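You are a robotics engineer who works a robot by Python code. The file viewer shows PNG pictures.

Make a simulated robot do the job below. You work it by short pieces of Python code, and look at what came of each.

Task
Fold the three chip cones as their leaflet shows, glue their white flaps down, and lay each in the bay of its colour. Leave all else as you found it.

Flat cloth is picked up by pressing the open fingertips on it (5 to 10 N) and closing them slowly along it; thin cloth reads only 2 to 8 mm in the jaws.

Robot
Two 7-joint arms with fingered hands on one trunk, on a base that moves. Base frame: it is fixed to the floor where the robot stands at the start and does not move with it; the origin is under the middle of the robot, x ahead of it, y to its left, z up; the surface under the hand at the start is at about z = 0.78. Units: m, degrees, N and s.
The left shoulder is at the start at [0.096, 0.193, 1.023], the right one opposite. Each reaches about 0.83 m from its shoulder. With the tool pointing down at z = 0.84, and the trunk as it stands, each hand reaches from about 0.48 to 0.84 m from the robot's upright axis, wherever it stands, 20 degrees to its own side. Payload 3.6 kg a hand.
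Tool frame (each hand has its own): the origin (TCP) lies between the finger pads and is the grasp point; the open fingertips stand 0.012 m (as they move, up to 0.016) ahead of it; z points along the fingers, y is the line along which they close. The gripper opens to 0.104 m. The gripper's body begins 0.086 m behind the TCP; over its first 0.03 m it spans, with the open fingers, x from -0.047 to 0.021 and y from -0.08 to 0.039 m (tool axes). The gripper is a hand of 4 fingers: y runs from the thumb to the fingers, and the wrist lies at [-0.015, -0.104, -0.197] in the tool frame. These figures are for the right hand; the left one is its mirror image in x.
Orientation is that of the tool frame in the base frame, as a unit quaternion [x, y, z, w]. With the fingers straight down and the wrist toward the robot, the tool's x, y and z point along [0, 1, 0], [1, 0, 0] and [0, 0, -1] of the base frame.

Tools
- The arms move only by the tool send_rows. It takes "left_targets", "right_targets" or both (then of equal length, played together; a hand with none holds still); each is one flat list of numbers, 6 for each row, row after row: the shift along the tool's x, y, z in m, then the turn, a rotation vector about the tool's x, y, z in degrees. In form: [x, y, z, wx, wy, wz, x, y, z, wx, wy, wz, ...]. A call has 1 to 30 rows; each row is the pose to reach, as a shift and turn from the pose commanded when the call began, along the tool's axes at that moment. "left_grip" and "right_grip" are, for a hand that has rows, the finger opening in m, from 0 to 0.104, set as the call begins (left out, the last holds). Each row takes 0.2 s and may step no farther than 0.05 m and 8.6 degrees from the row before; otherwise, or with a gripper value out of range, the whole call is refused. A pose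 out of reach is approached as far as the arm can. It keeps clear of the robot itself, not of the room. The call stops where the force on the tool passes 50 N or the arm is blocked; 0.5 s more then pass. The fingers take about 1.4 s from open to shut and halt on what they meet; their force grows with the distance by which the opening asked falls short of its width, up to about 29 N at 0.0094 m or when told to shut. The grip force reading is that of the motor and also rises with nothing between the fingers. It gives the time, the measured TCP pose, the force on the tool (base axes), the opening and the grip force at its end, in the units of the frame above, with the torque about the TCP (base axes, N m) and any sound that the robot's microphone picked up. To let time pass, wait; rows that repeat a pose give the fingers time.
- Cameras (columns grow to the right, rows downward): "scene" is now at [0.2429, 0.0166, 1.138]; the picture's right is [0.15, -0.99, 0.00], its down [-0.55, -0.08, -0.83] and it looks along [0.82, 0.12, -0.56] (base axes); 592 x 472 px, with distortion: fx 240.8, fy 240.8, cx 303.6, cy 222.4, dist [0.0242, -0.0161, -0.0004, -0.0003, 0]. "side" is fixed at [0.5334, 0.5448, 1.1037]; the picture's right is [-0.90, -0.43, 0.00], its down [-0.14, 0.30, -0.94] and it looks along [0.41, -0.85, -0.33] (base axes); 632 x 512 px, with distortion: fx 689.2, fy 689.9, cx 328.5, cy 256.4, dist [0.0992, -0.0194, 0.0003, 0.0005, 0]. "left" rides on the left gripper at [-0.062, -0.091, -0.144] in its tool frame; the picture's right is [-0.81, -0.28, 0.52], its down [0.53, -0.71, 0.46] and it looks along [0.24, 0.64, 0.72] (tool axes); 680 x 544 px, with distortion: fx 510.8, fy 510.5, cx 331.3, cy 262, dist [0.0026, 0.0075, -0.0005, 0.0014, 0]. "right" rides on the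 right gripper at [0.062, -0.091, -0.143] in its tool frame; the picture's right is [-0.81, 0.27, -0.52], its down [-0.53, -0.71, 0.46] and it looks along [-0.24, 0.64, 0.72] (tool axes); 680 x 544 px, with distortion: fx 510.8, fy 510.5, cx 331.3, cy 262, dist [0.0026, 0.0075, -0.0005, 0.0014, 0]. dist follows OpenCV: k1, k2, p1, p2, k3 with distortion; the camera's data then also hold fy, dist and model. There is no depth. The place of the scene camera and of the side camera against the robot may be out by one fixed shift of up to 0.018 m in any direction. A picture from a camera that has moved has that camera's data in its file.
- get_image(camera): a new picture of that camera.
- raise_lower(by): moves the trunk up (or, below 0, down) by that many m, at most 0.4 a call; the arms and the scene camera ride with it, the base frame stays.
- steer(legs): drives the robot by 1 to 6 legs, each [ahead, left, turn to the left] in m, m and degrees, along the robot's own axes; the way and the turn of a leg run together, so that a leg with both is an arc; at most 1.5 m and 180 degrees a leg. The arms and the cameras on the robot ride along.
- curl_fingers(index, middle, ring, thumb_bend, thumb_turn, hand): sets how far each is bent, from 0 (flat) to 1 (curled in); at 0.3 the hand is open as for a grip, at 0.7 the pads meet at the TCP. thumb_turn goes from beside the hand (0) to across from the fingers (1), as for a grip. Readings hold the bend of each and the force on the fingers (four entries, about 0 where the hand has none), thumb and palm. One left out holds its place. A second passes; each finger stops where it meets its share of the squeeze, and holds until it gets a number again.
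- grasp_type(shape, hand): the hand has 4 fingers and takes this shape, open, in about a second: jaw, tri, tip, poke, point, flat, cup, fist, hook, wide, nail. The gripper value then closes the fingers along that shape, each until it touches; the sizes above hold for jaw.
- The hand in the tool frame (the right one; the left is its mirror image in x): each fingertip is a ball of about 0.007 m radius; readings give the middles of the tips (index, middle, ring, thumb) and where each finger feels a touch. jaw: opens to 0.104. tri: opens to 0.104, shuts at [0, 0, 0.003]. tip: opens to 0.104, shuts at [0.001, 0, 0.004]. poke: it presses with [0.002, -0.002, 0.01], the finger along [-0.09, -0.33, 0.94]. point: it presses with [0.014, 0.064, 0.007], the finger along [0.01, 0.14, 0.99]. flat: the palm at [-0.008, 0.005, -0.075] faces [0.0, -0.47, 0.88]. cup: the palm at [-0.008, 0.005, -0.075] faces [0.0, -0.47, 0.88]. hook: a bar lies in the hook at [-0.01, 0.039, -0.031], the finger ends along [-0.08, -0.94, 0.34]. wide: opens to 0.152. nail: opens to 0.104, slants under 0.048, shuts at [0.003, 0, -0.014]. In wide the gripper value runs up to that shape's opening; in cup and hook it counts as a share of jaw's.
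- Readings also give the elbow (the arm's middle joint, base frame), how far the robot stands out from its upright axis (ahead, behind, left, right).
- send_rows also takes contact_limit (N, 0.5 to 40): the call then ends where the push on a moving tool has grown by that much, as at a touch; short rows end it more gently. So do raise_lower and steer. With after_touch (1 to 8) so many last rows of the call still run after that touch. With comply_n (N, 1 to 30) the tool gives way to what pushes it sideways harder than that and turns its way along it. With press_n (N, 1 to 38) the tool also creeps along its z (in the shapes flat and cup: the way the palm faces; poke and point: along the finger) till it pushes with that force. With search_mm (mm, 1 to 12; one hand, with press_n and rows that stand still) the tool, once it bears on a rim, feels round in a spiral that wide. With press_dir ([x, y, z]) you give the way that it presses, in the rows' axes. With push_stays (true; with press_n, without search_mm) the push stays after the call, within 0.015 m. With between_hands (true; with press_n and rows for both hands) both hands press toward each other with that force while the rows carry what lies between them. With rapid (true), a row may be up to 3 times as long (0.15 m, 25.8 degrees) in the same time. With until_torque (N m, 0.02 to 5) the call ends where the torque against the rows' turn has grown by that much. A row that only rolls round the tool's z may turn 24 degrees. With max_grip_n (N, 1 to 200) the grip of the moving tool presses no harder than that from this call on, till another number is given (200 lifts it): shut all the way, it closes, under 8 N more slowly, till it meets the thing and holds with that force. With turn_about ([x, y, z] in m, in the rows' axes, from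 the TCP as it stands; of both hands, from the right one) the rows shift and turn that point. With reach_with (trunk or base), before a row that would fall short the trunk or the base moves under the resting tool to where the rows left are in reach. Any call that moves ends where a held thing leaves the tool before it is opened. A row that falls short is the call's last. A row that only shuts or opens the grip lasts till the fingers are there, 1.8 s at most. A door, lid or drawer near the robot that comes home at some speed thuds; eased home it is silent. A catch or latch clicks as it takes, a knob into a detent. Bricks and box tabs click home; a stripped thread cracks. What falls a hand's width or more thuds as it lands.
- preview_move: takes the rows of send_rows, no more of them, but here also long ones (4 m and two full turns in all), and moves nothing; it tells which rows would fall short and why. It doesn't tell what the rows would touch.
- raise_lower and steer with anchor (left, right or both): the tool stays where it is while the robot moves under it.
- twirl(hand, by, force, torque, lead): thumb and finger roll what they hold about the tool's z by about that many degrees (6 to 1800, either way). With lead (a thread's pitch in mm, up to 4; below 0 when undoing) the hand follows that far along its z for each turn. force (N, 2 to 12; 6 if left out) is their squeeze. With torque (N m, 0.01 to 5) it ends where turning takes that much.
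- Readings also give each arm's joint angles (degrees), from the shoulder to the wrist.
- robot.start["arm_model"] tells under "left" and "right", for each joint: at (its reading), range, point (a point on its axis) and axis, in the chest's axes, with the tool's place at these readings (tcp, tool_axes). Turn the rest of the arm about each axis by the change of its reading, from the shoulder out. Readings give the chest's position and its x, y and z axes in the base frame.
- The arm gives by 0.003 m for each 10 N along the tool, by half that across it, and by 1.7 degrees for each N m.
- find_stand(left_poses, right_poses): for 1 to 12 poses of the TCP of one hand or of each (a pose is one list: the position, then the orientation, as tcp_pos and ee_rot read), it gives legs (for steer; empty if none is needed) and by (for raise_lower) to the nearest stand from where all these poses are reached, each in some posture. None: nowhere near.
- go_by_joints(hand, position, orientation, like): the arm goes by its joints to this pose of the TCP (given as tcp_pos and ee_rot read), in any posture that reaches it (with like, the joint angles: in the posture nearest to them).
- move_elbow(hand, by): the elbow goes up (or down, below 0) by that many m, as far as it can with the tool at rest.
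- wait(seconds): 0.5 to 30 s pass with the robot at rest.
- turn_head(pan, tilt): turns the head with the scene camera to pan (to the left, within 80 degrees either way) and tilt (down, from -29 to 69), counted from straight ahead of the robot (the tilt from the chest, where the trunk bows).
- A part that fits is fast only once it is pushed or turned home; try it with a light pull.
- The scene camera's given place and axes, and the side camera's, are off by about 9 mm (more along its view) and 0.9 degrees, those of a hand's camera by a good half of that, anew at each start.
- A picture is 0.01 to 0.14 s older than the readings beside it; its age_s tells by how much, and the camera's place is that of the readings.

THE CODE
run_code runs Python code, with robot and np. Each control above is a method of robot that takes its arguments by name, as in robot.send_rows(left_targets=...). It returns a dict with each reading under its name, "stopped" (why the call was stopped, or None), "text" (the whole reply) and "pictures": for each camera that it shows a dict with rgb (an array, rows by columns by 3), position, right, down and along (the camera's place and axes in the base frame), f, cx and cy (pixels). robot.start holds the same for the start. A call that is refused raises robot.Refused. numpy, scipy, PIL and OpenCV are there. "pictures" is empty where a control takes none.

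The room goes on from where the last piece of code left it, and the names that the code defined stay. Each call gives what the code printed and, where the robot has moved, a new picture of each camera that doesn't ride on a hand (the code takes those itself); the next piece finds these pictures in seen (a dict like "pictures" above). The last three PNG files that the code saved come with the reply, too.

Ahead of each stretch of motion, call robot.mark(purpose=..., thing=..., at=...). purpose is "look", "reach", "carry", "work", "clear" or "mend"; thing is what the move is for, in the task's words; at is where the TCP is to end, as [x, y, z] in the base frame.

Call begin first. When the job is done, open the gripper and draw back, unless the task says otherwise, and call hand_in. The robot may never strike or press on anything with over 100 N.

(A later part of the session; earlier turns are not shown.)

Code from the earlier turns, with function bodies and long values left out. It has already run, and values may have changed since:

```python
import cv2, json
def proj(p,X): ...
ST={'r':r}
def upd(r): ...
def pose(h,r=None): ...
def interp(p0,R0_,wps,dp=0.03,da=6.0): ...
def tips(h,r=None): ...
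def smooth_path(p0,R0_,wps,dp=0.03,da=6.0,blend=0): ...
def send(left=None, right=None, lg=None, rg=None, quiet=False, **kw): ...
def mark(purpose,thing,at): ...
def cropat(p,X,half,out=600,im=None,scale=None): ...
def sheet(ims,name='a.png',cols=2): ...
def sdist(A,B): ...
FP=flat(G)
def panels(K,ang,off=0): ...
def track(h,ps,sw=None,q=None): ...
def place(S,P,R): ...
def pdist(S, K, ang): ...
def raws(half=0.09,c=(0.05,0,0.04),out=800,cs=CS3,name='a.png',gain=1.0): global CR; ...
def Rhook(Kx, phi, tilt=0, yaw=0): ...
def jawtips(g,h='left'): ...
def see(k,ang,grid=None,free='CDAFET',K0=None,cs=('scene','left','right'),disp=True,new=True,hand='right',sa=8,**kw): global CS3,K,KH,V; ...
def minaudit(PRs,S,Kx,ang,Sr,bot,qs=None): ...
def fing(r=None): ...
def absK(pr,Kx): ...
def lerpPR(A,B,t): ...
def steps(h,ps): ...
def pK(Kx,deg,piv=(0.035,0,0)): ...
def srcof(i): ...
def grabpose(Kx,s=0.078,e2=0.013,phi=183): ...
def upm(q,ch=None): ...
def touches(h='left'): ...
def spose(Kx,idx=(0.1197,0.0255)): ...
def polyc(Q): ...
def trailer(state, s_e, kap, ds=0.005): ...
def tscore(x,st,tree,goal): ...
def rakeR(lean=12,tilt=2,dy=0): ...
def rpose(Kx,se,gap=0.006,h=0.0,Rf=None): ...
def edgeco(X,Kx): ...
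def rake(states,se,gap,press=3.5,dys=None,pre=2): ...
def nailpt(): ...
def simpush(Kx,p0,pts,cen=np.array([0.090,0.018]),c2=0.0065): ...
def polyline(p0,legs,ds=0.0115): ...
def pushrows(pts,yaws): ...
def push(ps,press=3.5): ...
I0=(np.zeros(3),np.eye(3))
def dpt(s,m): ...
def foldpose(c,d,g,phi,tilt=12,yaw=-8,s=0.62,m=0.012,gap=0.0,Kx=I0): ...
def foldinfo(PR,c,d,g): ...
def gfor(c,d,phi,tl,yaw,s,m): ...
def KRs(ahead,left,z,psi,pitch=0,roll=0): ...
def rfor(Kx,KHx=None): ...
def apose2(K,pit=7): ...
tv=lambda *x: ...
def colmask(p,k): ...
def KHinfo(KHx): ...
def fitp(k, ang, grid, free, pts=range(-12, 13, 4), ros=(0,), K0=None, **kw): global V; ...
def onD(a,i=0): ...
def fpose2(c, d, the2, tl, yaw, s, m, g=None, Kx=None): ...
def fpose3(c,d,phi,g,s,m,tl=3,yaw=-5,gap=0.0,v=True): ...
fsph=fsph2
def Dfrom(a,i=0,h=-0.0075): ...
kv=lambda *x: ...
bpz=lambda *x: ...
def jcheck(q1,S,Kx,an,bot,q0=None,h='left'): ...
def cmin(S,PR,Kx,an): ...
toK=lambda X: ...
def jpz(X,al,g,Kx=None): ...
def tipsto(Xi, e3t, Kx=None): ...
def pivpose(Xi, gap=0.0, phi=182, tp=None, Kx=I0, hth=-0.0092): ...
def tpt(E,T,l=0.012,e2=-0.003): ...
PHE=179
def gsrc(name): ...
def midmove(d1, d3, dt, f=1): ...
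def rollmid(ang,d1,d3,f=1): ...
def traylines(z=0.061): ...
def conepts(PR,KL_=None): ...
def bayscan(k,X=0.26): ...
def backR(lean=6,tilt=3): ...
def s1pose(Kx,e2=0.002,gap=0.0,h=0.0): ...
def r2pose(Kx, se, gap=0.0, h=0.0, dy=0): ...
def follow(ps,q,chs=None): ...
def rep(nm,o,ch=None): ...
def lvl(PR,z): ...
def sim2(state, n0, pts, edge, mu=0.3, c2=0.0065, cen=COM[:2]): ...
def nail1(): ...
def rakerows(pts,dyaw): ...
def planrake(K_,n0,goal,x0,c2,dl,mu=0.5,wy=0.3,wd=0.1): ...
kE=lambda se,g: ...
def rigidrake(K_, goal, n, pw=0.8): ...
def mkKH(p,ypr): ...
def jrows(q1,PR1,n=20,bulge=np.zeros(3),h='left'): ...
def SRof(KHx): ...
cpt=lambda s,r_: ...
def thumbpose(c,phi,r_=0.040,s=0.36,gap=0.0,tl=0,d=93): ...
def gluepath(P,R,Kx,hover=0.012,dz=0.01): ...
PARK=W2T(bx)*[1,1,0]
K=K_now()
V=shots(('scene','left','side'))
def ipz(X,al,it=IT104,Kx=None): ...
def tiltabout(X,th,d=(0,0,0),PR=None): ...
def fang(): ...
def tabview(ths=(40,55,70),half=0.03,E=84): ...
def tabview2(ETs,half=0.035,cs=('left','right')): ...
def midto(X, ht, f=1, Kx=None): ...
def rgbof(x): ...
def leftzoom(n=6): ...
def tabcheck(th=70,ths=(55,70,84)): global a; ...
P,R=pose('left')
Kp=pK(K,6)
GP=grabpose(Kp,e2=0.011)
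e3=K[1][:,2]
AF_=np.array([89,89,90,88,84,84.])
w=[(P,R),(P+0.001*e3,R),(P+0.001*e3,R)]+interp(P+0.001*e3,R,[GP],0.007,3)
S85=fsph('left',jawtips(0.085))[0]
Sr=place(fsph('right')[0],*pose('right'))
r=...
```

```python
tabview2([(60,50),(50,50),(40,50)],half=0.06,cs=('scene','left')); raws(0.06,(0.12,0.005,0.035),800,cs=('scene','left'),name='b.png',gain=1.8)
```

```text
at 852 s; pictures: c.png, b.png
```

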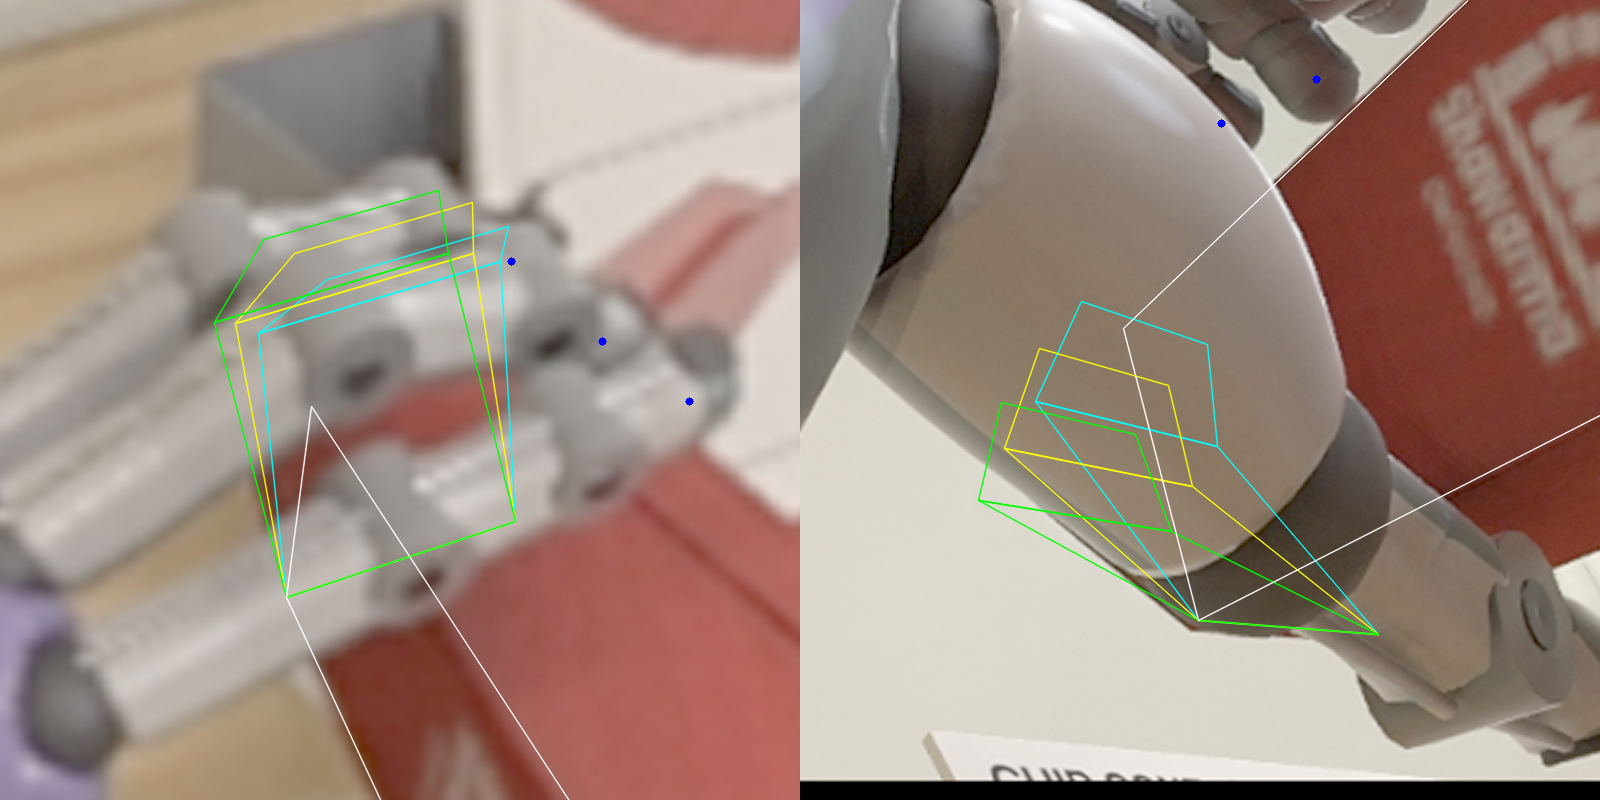

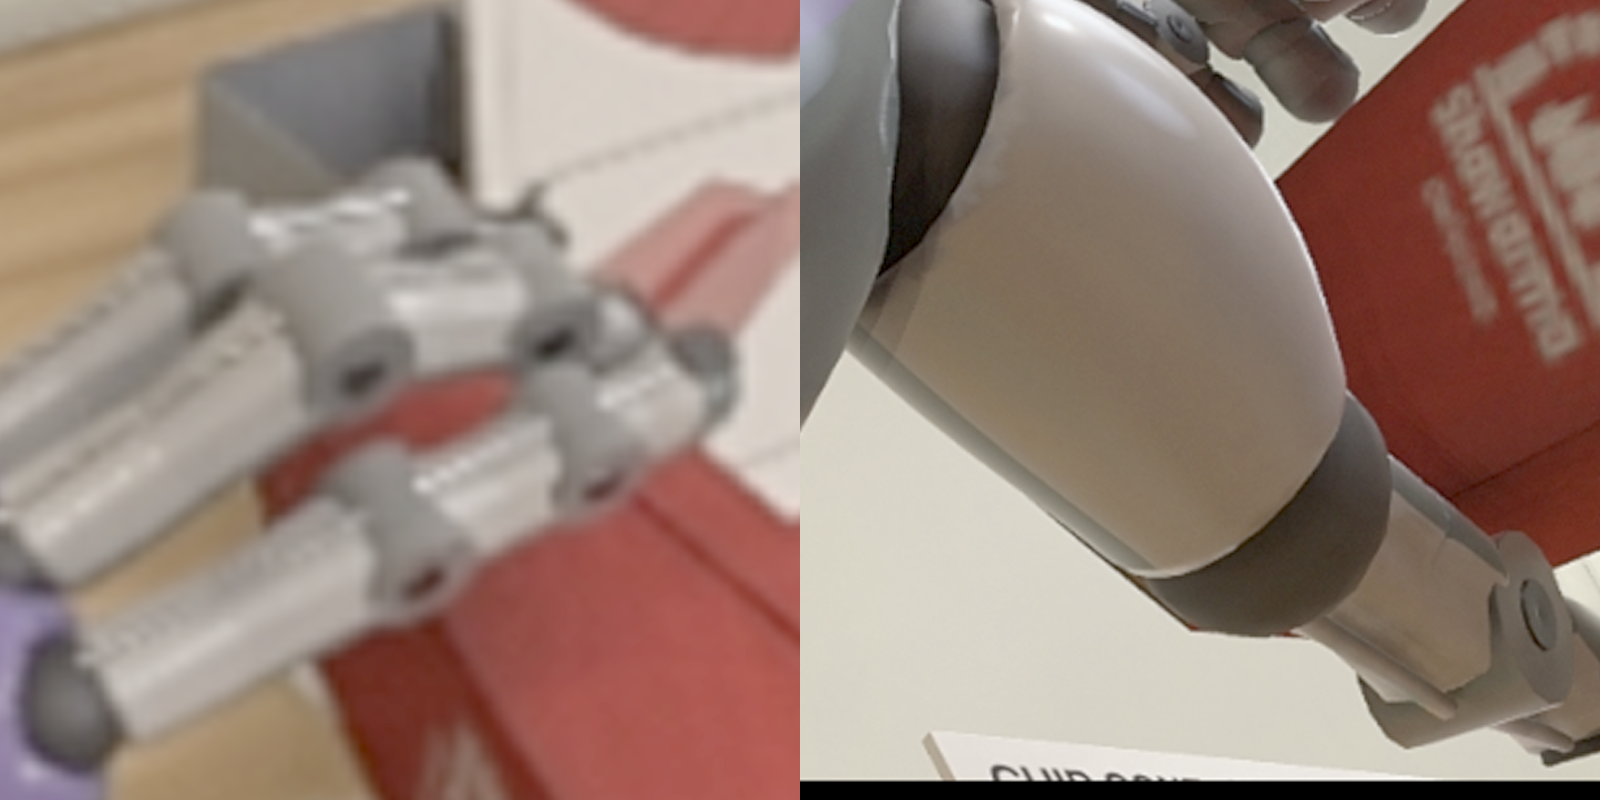

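```python
AO=np.array([88.5,88.5,90.5,88,48,50.]); P,R=pose('left')
TP70=np.array([[-0.006,0.0415,0.004],[0.011,0.042,0.004],[0.0275,0.043,0.0],[0.0,-0.043,0.0025]]); S70=fsph('left',TP70)[0]; S85=fsph('left')[0]
def idxpose(X,t,tp=TP70,Kx=None,phi=PHE,f=0):
    R_=Rhook(I0,phi,t,0); return absK((np.array(X)-R_@tp[f],R_),Kx or K)
X0=tpt(48,50,0.013)+np.array([0.008,0,0.001]); print(X0)
w=[idxpose((0.105,-0.001,0.073),16),idxpose((0.138,-0.003,0.068),32),idxpose((0.157,-0.003,0.058),43),idxpose(X0,48)]
ps=smooth_path(P,R,w,0.018,7,1); print(len(ps),steps('left',ps)); tl=track('left',ps); print(tl[-1],minaudit(ps,S85,None,None,Sr,PARK,[q for q,e in tl]))
print([cmin(S70,x,K,AO) for x in ps]); print([cmin(S85,x,K,AO)[2] for x in ps]); print([toK(place(S70,*x)[38,:3]).tolist() for x in ps])
```

```text
[ 0.1589 -0.003   0.0484]
9 (np.float64(0.008), np.float64(5.5))
(array([ 56.7747,  30.1524, -48.1703, 104.2872,  62.3951,  26.5656,  12.7684]), np.float64(2.1266192801089387e-05)) {'table': 0.075, 'wall': 0.451, 'leaf': 0.188, 'tray': 0.31, 'bottle': 0.07, 'right': 0.027}
[('B', 38, 0.003), ('B', 38, 0.002), ('B', 38, 0.001), ('B', 38, -0.0), ('B', 38, -0.001), ('B', 38, -0.002), ('B', 38, -0.002), ('B', 38, -0.0), ('B', 38, 0.003)]
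[0.01, 0.009, 0.008, 0.007, 0.006, 0.004, 0.004, 0.005, 0.008]
[[0.0783, 0.0079, -0.0121], [0.0828, 0.0035, -0.0112], [0.0872, -0.0, -0.0101], [0.0909, -0.0016, -0.0092], [0.0945, -0.0023, -0.0082], [0.098, -0.0028, -0.0074], [0.1009, -0.003, -0.0075], [0.1021, -0.003, -0.009], [0.1001, -0.003, -0.0126]]
at 852 s; pictures: none, as the robot has not moved
```

```python
w=[idxpose((0.106,-0.001,0.070),16),idxpose((0.143,-0.003,0.0625),33),idxpose((0.162,-0.003,0.0525),45)]
ps=smooth_path(P,R,w,0.018,7,1); ps2=[lerpPR(ps[-1],idxpose(X0,48),0.6),idxpose(X0,48)]
print([cmin(S85,x,K,AO) for x in ps],[cmin(S70,x,K,AO) for x in ps[-1:]+ps2],steps('left',ps))
assert min(cmin(S85,x,K,AO)[2] for x in ps)>0.005
mark('mend','white end tab of the red chip cone',ps2[-1][0])
r=send(left=ps,quiet=True); r=send(left=ps2,lg=0.070); print(r['left_fingertips'])
a=see('red',AO,grid=dict(E=range(40,60,4),T=range(30,70,8)),half=0.08,c=(0.11,0,0.025),free='CDAET',sa=4); fing()
raws(0.035,(0.138,0,0.04),800,cs=('scene','left'),name='b.png',gain=1.5)
```

```text
[('B', 36, 0.011), ('B', 36, 0.011), ('B', 37, 0.011), ('T', 29, 0.009), ('T', 19, 0.01), ('B', 37, 0.009), ('B', 36, 0.008), ('B', 36, 0.007)] [('B', 38, 0.002), ('B', 38, 0.003), ('B', 38, 0.003)] (np.float64(0.009), np.float64(6.0))
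t 854.7 stopped: None
  left p [0.5735, -0.0839, 1.0065] q [0.692, 0.048, -0.353, 0.628] F [0.9, -0.2, -0.3] open 0.0742 gf 0.0 ff [0.0, 0.0, 0.1, 0.0, 0.0, 0.1] J [56.9, 30.0, -48.4, 104.4, 64.2, 26.5, 10.8] elb [0.6737, 0.3918, 0.8822]
  > left joints allow a turn about the tool's z of: [210.0, -10.0]
[[-0.0059, 0.0419, 0.0042], [0.0113, 0.0415, 0.0038], [0.0269, 0.0431, 0.001], [0.0002, -0.0444, 0.003]]
coarse [(4073, [88.0, 88.0, 90.0, 88.0, 56.0, 62.0]), (4102, [88.0, 88.0, 90.0, 88.0, 52.0, 62.0]), (4128, [88.0, 88.0, 90.0, 88.0, 48.0, 62.0])]
fit [46, 39, 30] inl 0.94 ang {'C': 88.0, 'D': 86.3, 'A': 90.0, 'F': 88.0, 'E': 47.3, 'T': 77.4} sd [0.4 0.4 0.4 0.7 1.  1.1 0.9 4. ]
in hand (array([ 0.0354,  0.0067, -0.0049]), array([-5.3, 16.4, -1.1]))
  left bend [0.43, 0.43, 0.43, 0.41, 0.99] ff [0.0, 0.0, 0.1, 0.0, 0.0, 0.1] tips in K [[0.1608, -0.0044, 0.0481], [0.1719, -0.004, 0.0349], [0.1833, -0.0011, 0.0243], [0.1003, -0.0067, -0.0138]] touch None
  right bend [0.66, 0.67, 0.34, 0.75, 1.0] ff [9.2, 6.9, 0.1, 0.0, 16.2, 0.0] tips in K [[0.0366, 0.0148, 0.0055], [0.0379, -0.0039, 0.0063], [0.0237, -0.0216, 0.0479], [0.0366, 0.007, -0.0063]] touch [[0.0081, 0.0045, 0.0039], [-0.0112, 0.0054, 0.0037], None, [0.0009, 0.0042, 0.0024]]
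at 855 s; pictures: scene, side, a.png, b.png
```

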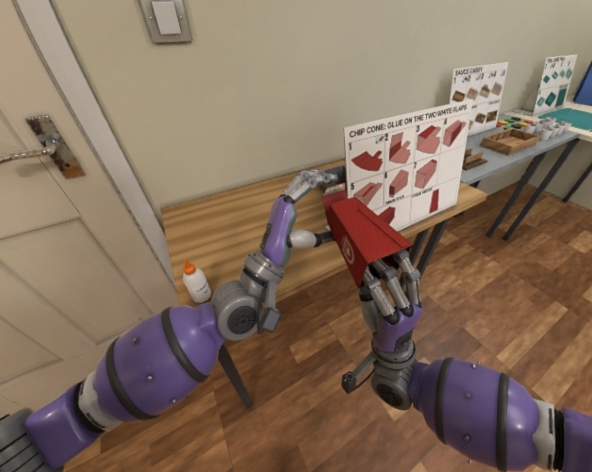

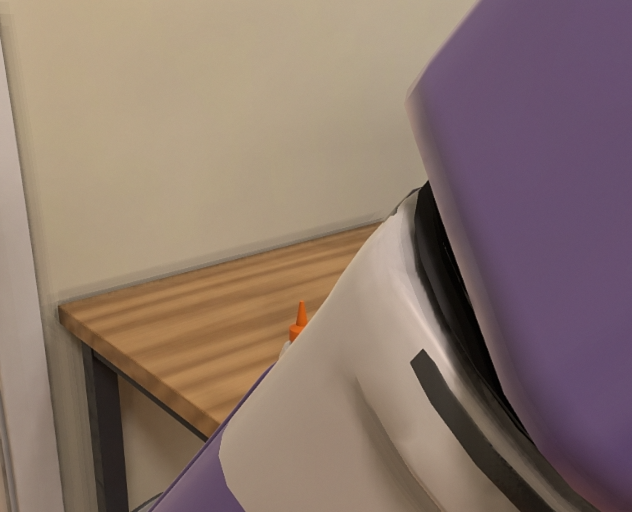

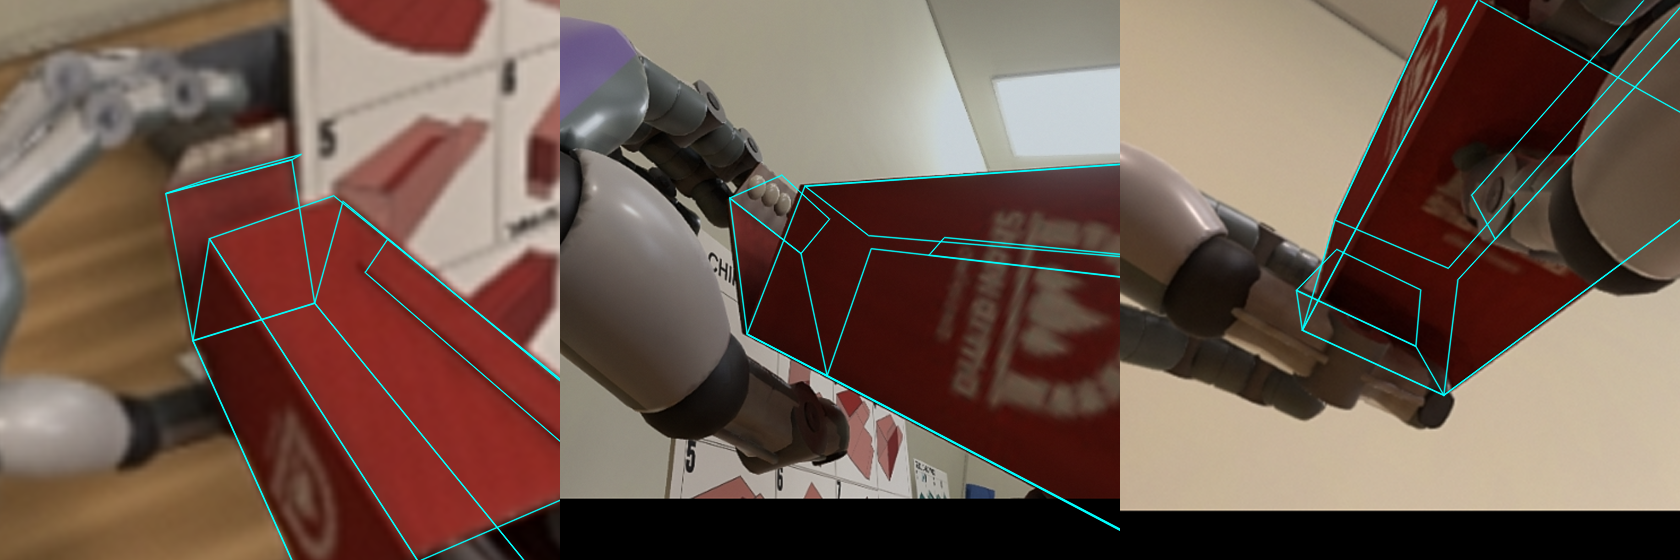

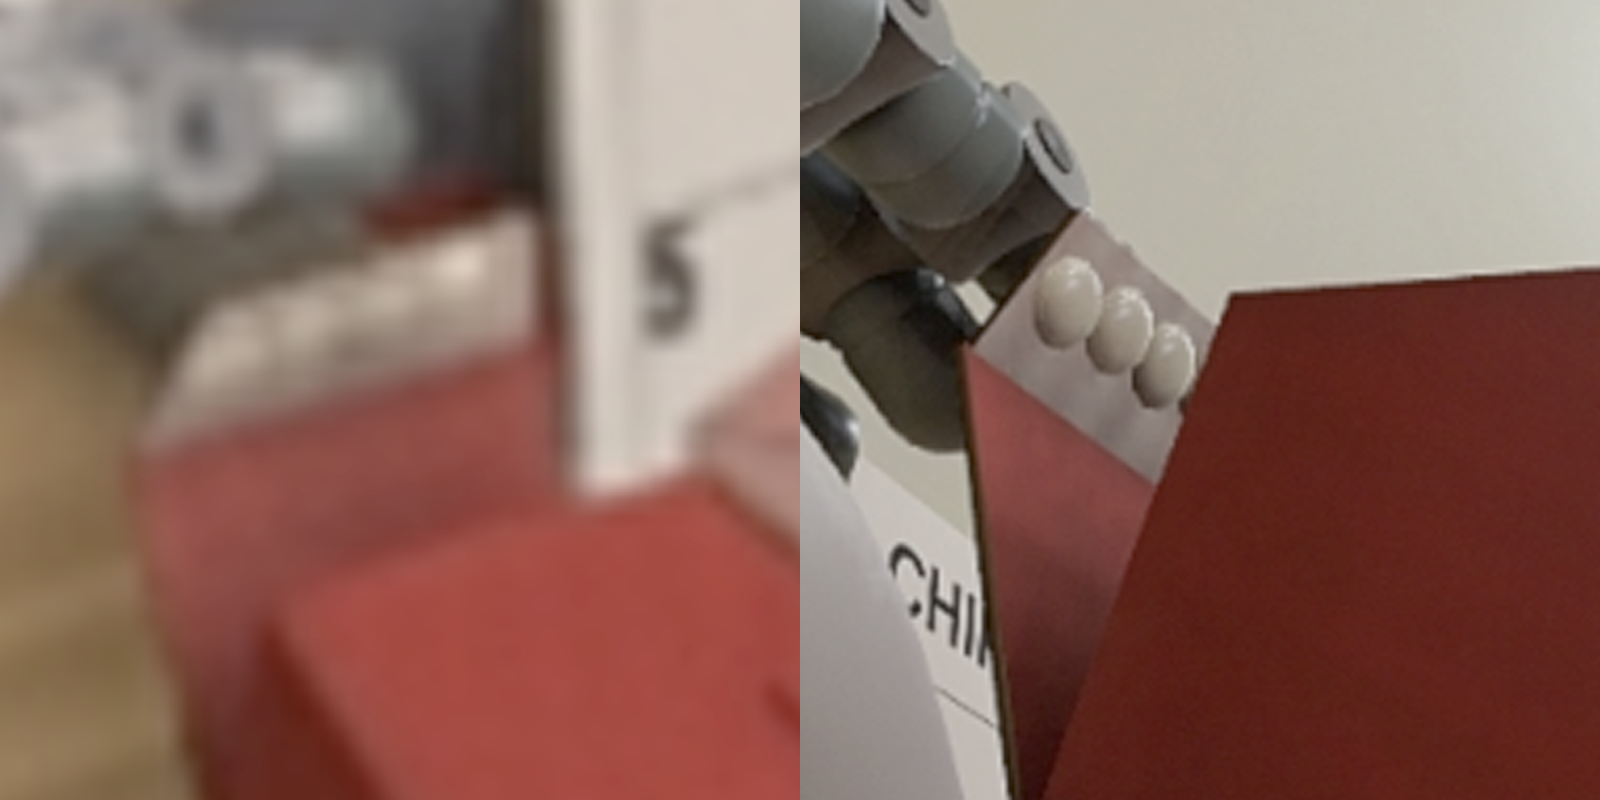

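```python
a[5]=40; ims=[]
for c in ('scene','left'):
    p=cropat(V[c],K[0]+K[1]@np.array([0.138,0.005,0.036]),0.032,800); im=np.clip(255*(p['rgb']/255.)**(1/1.6),0,255).astype(np.uint8).copy()
    for th,col in zip((30,40,50),((0,255,255),(255,255,0),(0,255,0))):
        Q=panels(K,[*a[:4],47.3,th]); cv2.polylines(im,[proj(p,Q['T']).round().astype(np.int32)],True,col,1,cv2.LINE_AA)
    for k in 'EC': cv2.polylines(im,[proj(p,Q[k]).round().astype(np.int32)],True,(255,255,255),1,cv2.LINE_AA)
    for t in tips('left')[:2]:
        z=(t-p['position'])@p['along']; cv2.circle(im,tuple(proj(p,t)[0].round().astype(int).tolist()),int(0.007*p['f']/z),(0,0,255),1)
    ims.append(im)
sheet(ims,'c.png',cols=2); print(FP['T'],FP['E'])
```

```text
[[ 0.1591 -0.0212]
 [ 0.1753 -0.0153]
 [ 0.1753  0.0153]
 [ 0.1591  0.0212]] [[ 0.1142 -0.0212]
 [ 0.1591 -0.0212]
 [ 0.1591  0.0212]
 [ 0.1142  0.0212]]
at 855 s; pictures: c.png
```

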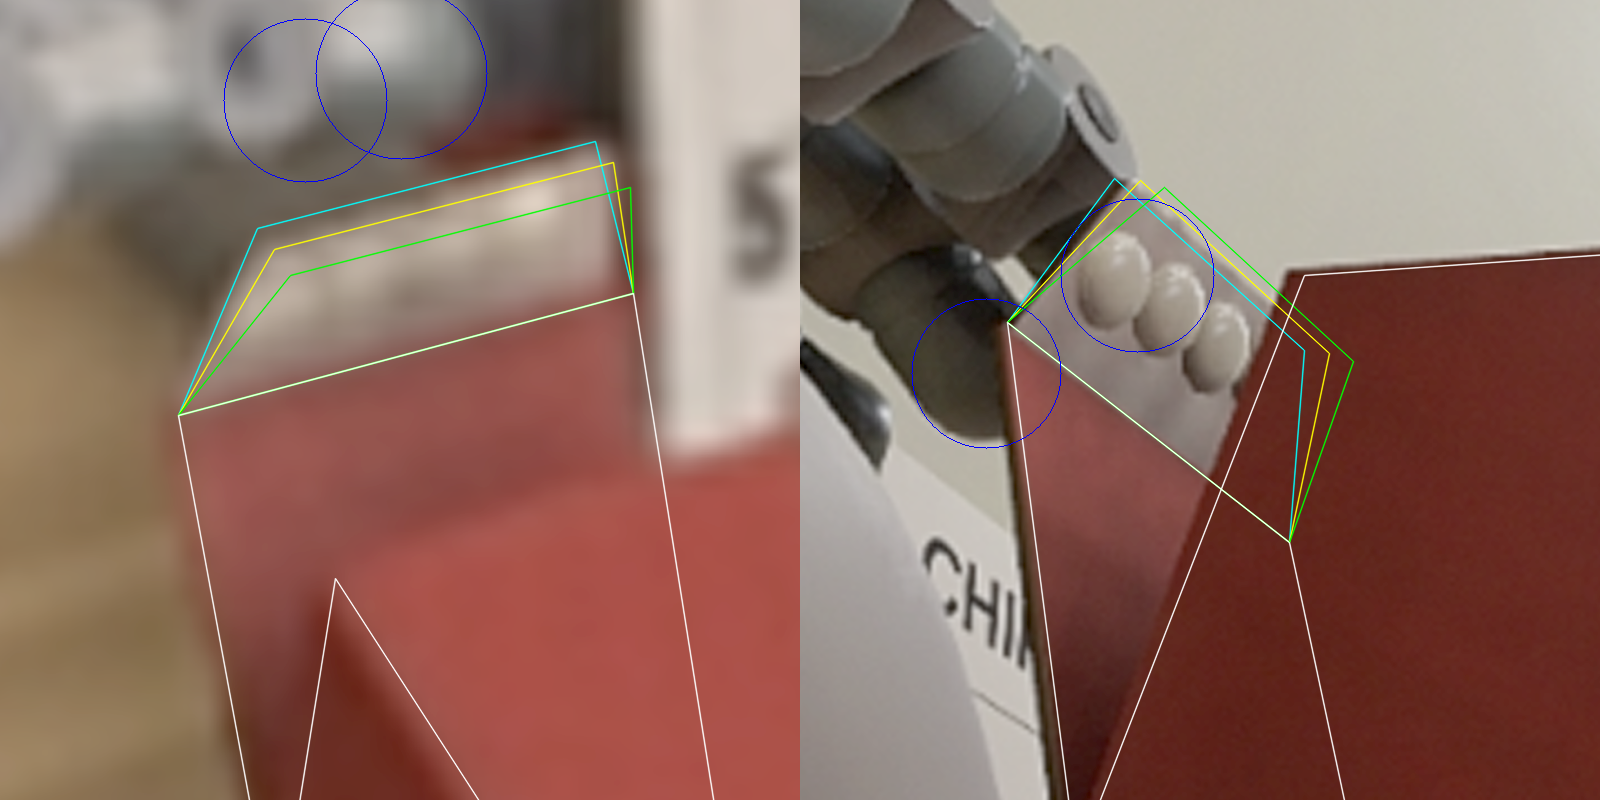

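```python
TPc=np.array(ST['r']['left_fingertips']); Kf=K
def tball(E,T,l,e2=-0.003,r_=0.008):
    e=np.radians(E); t=np.radians(E+T); return np.array([0.1142+0.0449*np.cos(e)+l*np.cos(t)+r_*np.sin(t),e2,0.0449*np.sin(e)+l*np.sin(t)-r_*np.cos(t)])
PL=((47.3,35,0.0152,48,0),(50,44,0.0144,42,-0.8),(62,45,0.0142,30,-1.8),(73,46,0.0140,20,-2),(84,48,0.0135,12,-2))
w=[idxpose(tball(E,T_,l),t,TPc,pK(Kf,dp)) for E,T_,l,t,dp in PL]
Sc=fsph('left',TPc)[0]
for x,(E,T_,l,t,dp) in zip(w,PL):
    Sp=place(Sc,*x); dm=np.min(list(pdist(Sp,pK(Kf,dp),[*a[:4],E,T_]).values()),0); print(toK(Sp[[9,19,38],:3]).tolist(),dm[:9].min().round(4),dm[10:30].min().round(4),dm[30:].min().round(4))
ps=interp(*pose('left'),w,0.006,5); print(len(ps),track('left',ps)[-1])
mark('mend','white end tab of the red chip cone',ps[-1][0])
r=send(left=ps)
def tabcheck(th=70,ths=(55,70,84),f=0):
    global a
    a=fitp('red',[88.5,88,90,88,84,th],dict(E=(84,)),free='CDA',pts=(-4,-2,0,2,4),half=0.08,c=(0.10,0,0.025),sa=3,disp=False); fing()
    leftzoom(); tabview(ths); P,R=pose('left'); print('F',K[1].T@np.array(ST['r']['left_wrist_force']),'touch',[toK(P+R@np.array(x)).tolist() for x in (ST['r'].get('left_touch') or []) if x])
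tabcheck(48,(40,55,70))
```

```text
[[0.1546, -0.003, 0.047], [0.1658, -0.0026, 0.0339], [0.0946, -0.0033, -0.0153]] 0.0008 0.0124 0.0058
[[0.1493, -0.003, 0.0509], [0.162, -0.0026, 0.0393], [0.0971, -0.0033, -0.018]] 0.001 0.0112 0.0094
[[0.137, -0.003, 0.0588], [0.152, -0.0026, 0.0503], [0.1016, -0.0033, -0.0202]] 0.001 0.011 0.0127
[[0.1254, -0.003, 0.0623], [0.1417, -0.0026, 0.0566], [0.1046, -0.0033, -0.0217]] 0.0011 0.0105 0.0146
[[0.1137, -0.003, 0.0628], [0.1305, -0.0026, 0.0594], [0.1047, -0.0033, -0.0232]] 0.0013 0.0093 0.0162
12 (array([ 71.8694,  36.7031, -63.7148,  94.9915,  35.4973,  43.7134,  14.6474]), np.float64(1.8799363468290559e-06))
t 857.4 stopped: None
  left p [0.5563, -0.0719, 1.0061] q [0.671, -0.191, -0.137, 0.703] F [0.6, -0.4, 0.4] open 0.0729 gf 0.1 ff [0.3, 0.0, 0.0, 0.1, 0.0, 0.1] J [71.3, 36.3, -62.9, 94.6, 34.4, 43.9, 15.6] elb [0.7223, 0.3723, 0.9335]
  > left joints allow a turn about the tool's z of: [170.0, -50.0]
coarse [(4035, 0, 0, [88.5, 88.0, 90.0, 88.0, 84.0, 48.0]), (4048, 2, 0, [88.5, 88.0, 90.0, 88.0, 84.0, 48.0])]
fit [44, 42, 29] inl 0.94 ang {'C': 88.6, 'D': 87.6, 'A': 90.6, 'F': 88.0, 'E': 84.0, 'T': 48.0} sd [0.8 0.7 0.4 0.8 1.  0.9]
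in hand (array([ 0.033 ,  0.0074, -0.005 ]), array([-5.4, 15.7, -2.4]))
  left bend [0.43, 0.43, 0.43, 0.42, 0.99] ff [0.3, 0.0, 0.0, 0.1, 0.0, 0.1] tips in K [[0.1131, -0.0028, 0.0621], [0.1299, -0.0024, 0.0584], [0.1455, 0.0005, 0.057], [0.1032, -0.0014, -0.0217]] touch None
  right bend [0.66, 0.67, 0.34, 0.75, 1.0] ff [9.2, 6.9, 0.1, 0.1, 16.2, 0.0] tips in K [[0.0343, 0.0153, 0.0056], [0.037, -0.0033, 0.0063], [0.0219, -0.022, 0.0474], [0.0342, 0.0077, -0.0064]] touch [[0.0078, 0.0057, 0.0033], [-0.0106, 0.0051, 0.0041], None, [0.0003, 0.004, 0.0023]]
F [ 0.7976 -0.0923  0.1881] touch []
at 857 s; pictures: scene, side, b.png, c.png
```

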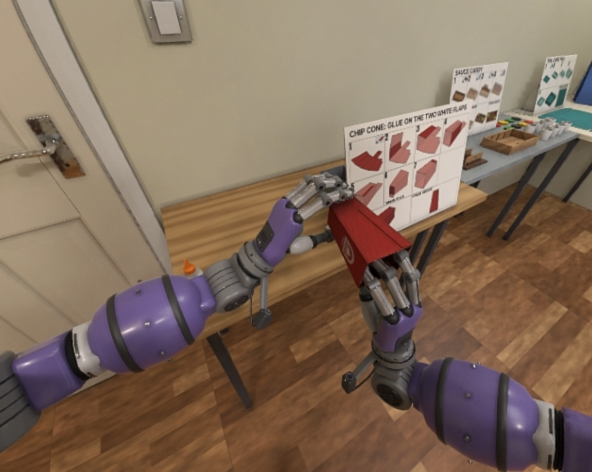

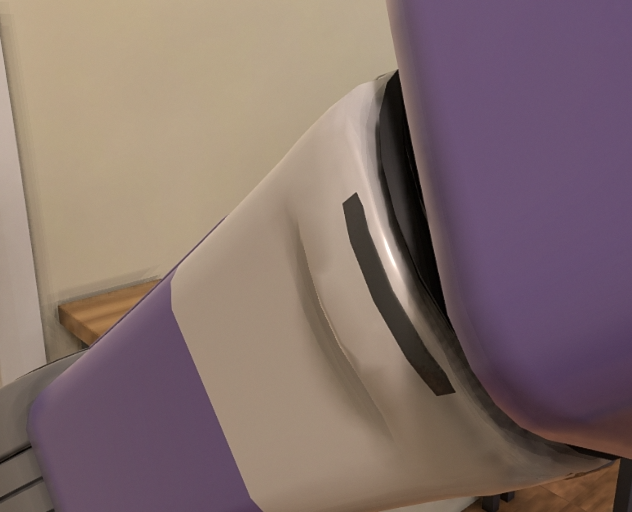

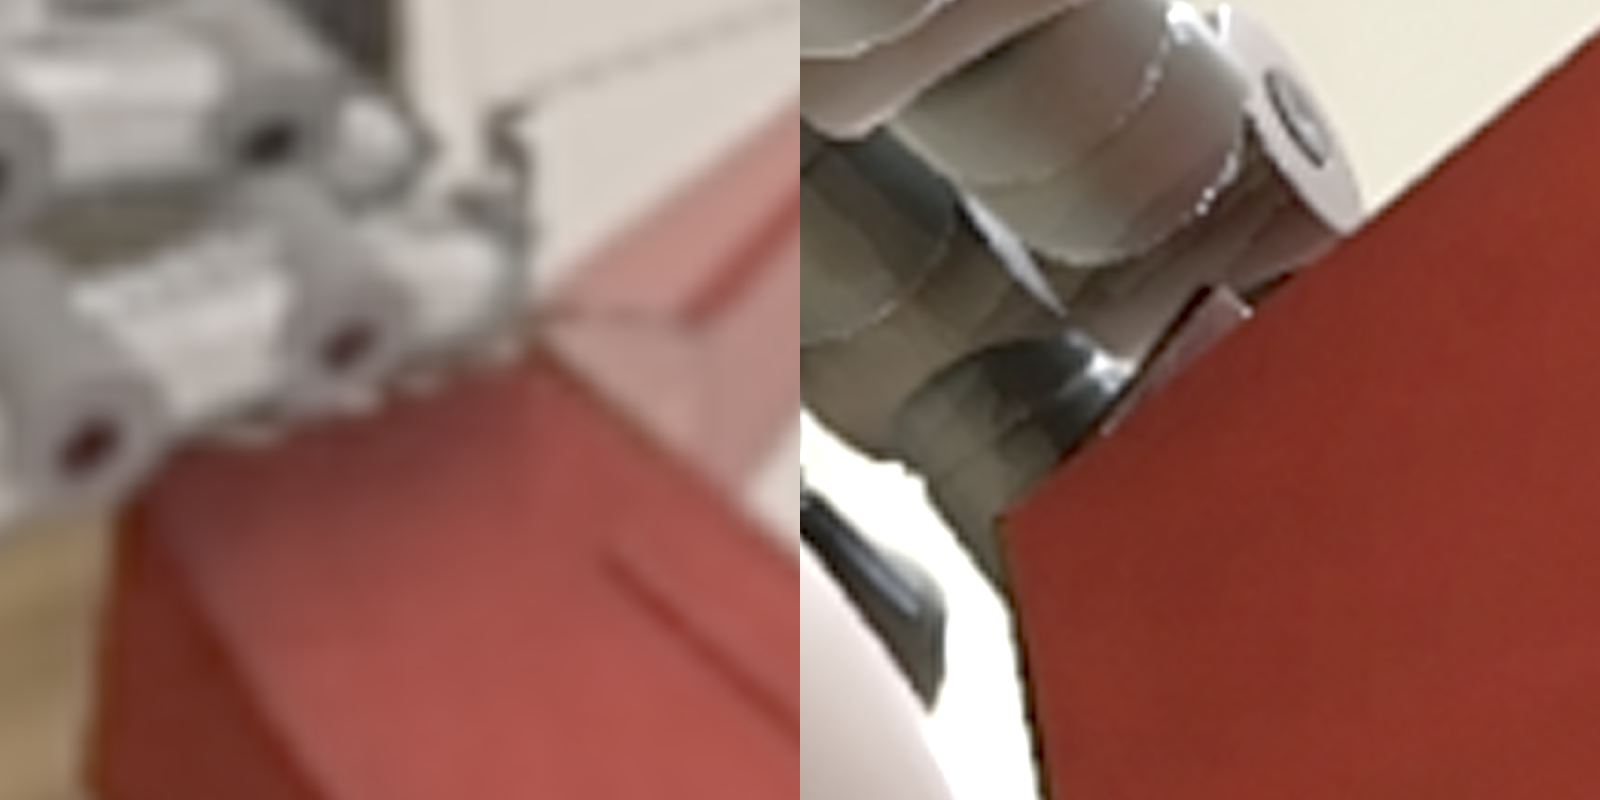

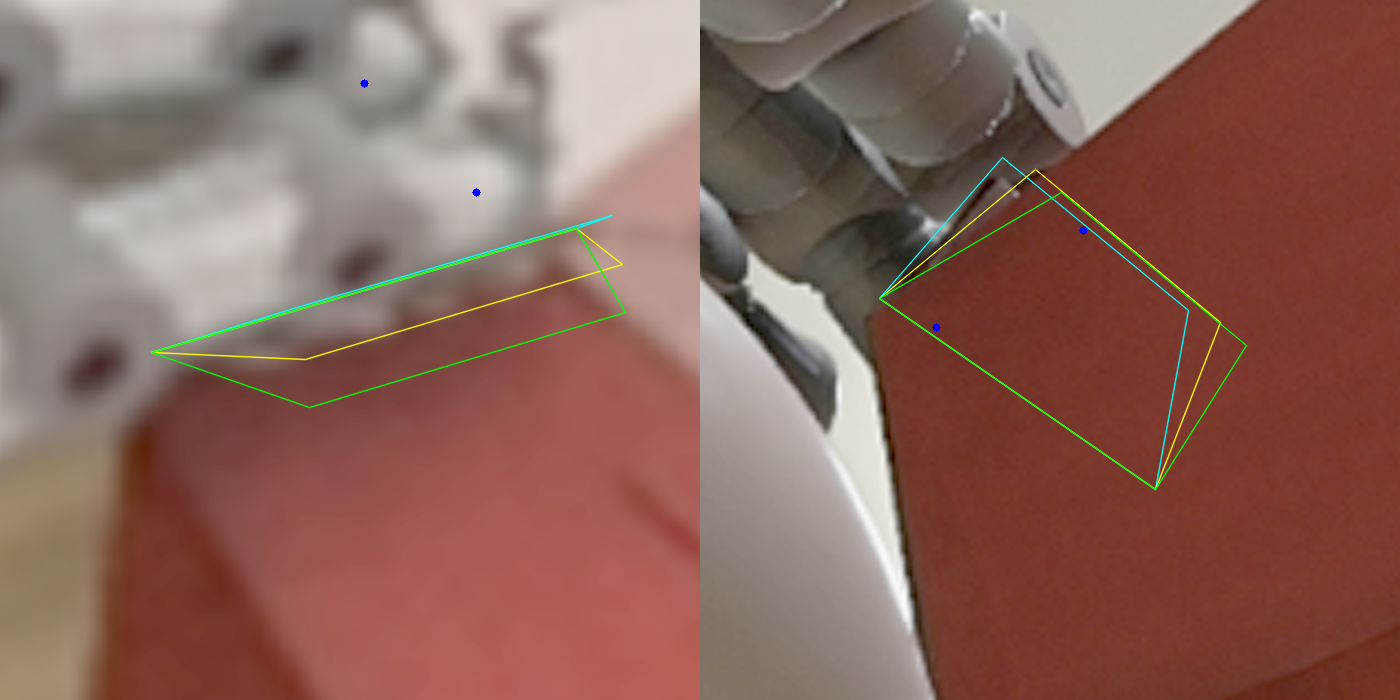

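```python
P,R=pose('left'); PR=(P+kv(0.0,0,-0.0003),R)
mark('work','white end tab of the red chip cone',PR[0])
r=send(left=[PR]*6,lg=0.042,max_grip_n=6); print(r['left_fingertips'])
tabcheck(84,(55,70,84))
```

```text
t 859.9 stopped: None
  left p [0.5562, -0.072, 1.0064] q [0.672, -0.191, -0.138, 0.702] F [1.1, -1.6, 1.5] open 0.0431 gf 3.5 ff [2.0, 0.8, 0.0, 0.0, 1.2, 0.1] J [71.4, 36.3, -62.9, 94.6, 34.5, 43.8, 15.7] elb [0.7223, 0.3723, 0.9335]
  > left joints allow a turn about the tool's z of: [170.0, -50.0]
[[-0.0062, 0.0305, 0.004], [0.011, 0.0279, 0.004], [0.0263, 0.0225, 0.0006], [0.0, -0.0312, 0.0027]]
coarse [(3957, 0, 0, [88.5, 88.0, 90.0, 88.0, 84.0, 84.0]), (4090, -2, 0, [88.5, 88.0, 90.0, 88.0, 84.0, 84.0])]
fit [37, 35, 23] inl 0.93 ang {'C': 89.9, 'D': 88.8, 'A': 91.4, 'F': 88.0, 'E': 84.0, 'T': 84.0} sd [0.7 0.6 0.4 0.7 0.9 0.9]
in hand (array([ 0.0339,  0.009 , -0.0057]), array([-5.4, 17.6, -5.6]))
  left bend [0.53, 0.55, 0.59, 0.53, 1.0] ff [2.0, 0.8, 0.0, 0.0, 1.2, 0.1] tips in K [[0.1099, -0.005, 0.0532], [0.1265, -0.0047, 0.048], [0.1408, -0.0009, 0.0405], [0.1065, -0.0001, -0.0086]] touch [[-0.0068, 0.0238, 0.0043], [0.0065, 0.0219, 0.0037], None, [-0.0005, -0.0246, 0.0033]]
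  right bend [0.67, 0.67, 0.34, 0.75, 1.0] ff [9.3, 6.4, 0.2, 0.0, 17.6, 0.0] tips in K [[0.0349, 0.0163, 0.0053], [0.0376, -0.0022, 0.0051], [0.0211, -0.0233, 0.0445], [0.0352, 0.0095, -0.0071]] touch [[0.0077, 0.0048, 0.0034], [-0.011, 0.005, 0.0042], None, [0.0, 0.0042, 0.0022]]
F [ 2.0048 -1.0249  0.9762] touch [[0.1082, -0.0049, 0.0467], [0.1211, -0.0041, 0.0428], [0.107, -0.0011, -0.002]]
at 860 s; pictures: scene, side, b.png, c.png
```

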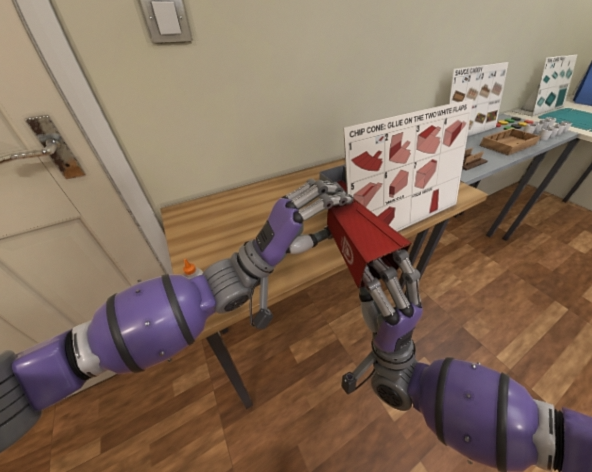

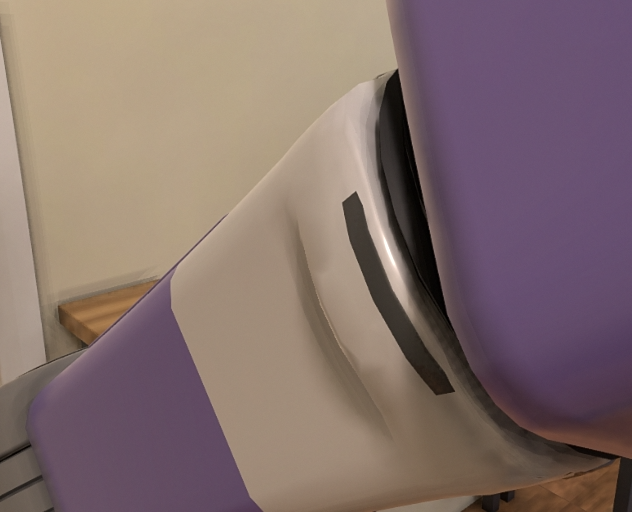

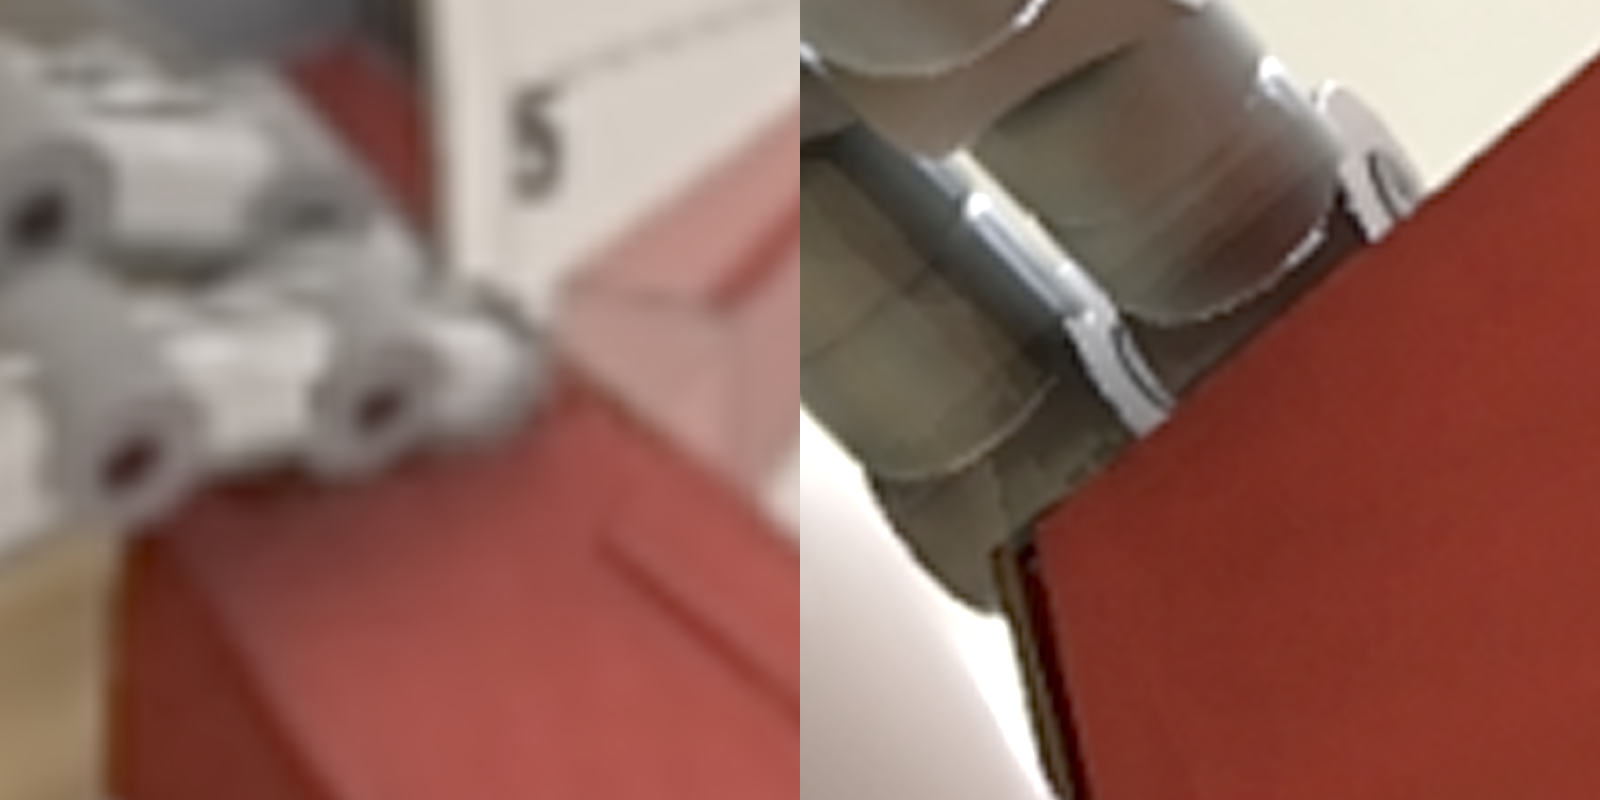

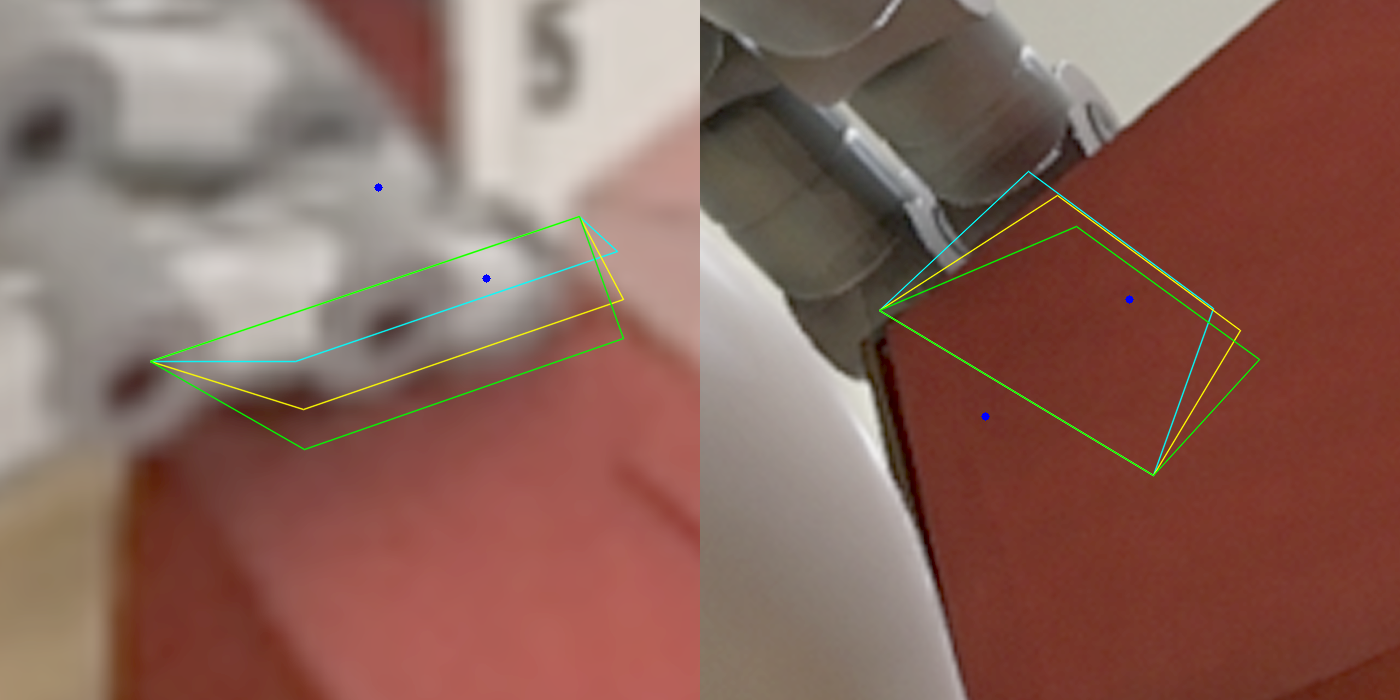

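```python
P,R=pose('left'); ps=[(P+kv(-0.0013,0.0003,0.0003),R),(P+kv(-0.0028,0.0008,0.0008),R)]
mark('work','white end tab of the red chip cone',ps[-1][0])
r=send(left=ps,quiet=True); print(r['stopped'],r['left_finger forces'])
r=send(left=ps[-1:]*3,lg=0.036,max_grip_n=12); print(r['left_fingertips'])
tabcheck(84,(55,70,84))
```

```text
None [1.8, 1.6, 0.0, 0.1, 1.4, 0.0]
t 861.5 stopped: None
  left p [0.5531, -0.07, 1.0045] q [0.672, -0.19, -0.136, 0.703] F [3.7, -2.3, 2.7] open 0.0417 gf 12.1 ff [7.4, 4.6, 0.0, 0.1, 9.4, 0.0] J [70.9, 36.3, -62.7, 95.3, 34.6, 43.5, 15.2] elb [0.7239, 0.3775, 0.9335]
  > left joints allow a turn about the tool's z of: [170.0, -50.0]
[[-0.0064, 0.0304, 0.0038], [0.011, 0.0279, 0.004], [0.0263, 0.0225, 0.0006], [0.0012, -0.0274, 0.0016]]
coarse [(3866, -2, 0, [88.5, 88.0, 90.0, 88.0, 84.0, 84.0]), (3974, -4, 0, [88.5, 88.0, 90.0, 88.0, 84.0, 84.0])]
fit [39, 35, 21] inl 0.91 ang {'C': 89.7, 'D': 88.1, 'A': 90.9, 'F': 88.0, 'E': 84.0, 'T': 84.0} sd [0.9 0.7 0.4 0.8 1.  0.8]
in hand (array([ 0.0343,  0.0086, -0.0052]), array([-5.1, 16.6, -4.7]))
  left bend [0.52, 0.55, 0.59, 0.54, 1.0] ff [7.4, 4.6, 0.0, 0.1, 9.4, 0.0] tips in K [[0.1085, -0.0043, 0.0509], [0.1252, -0.0043, 0.0455], [0.1393, -0.0006, 0.0376], [0.106, 0.0004, -0.0072]] touch [[-0.0058, 0.025, 0.0039], [0.0081, 0.0222, 0.0032], None, [0.0004, -0.0228, 0.0019]]
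  right bend [0.66, 0.67, 0.34, 0.75, 1.0] ff [9.6, 6.7, 0.1, 0.0, 17.7, 0.1] tips in K [[0.0355, 0.016, 0.0057], [0.0381, -0.0026, 0.0057], [0.0223, -0.0231, 0.0457], [0.0355, 0.0089, -0.0066]] touch [[0.0078, 0.0047, 0.004], [-0.0108, 0.0047, 0.0033], None, [0.0002, 0.004, 0.0018]]
F [ 4.8844 -0.5326  1.4706] touch [[0.1081, -0.0042, 0.0455], [0.1214, -0.0033, 0.0404], [0.106, -0.0001, -0.0026]]
at 862 s; pictures: scene, side, b.png, c.png
```

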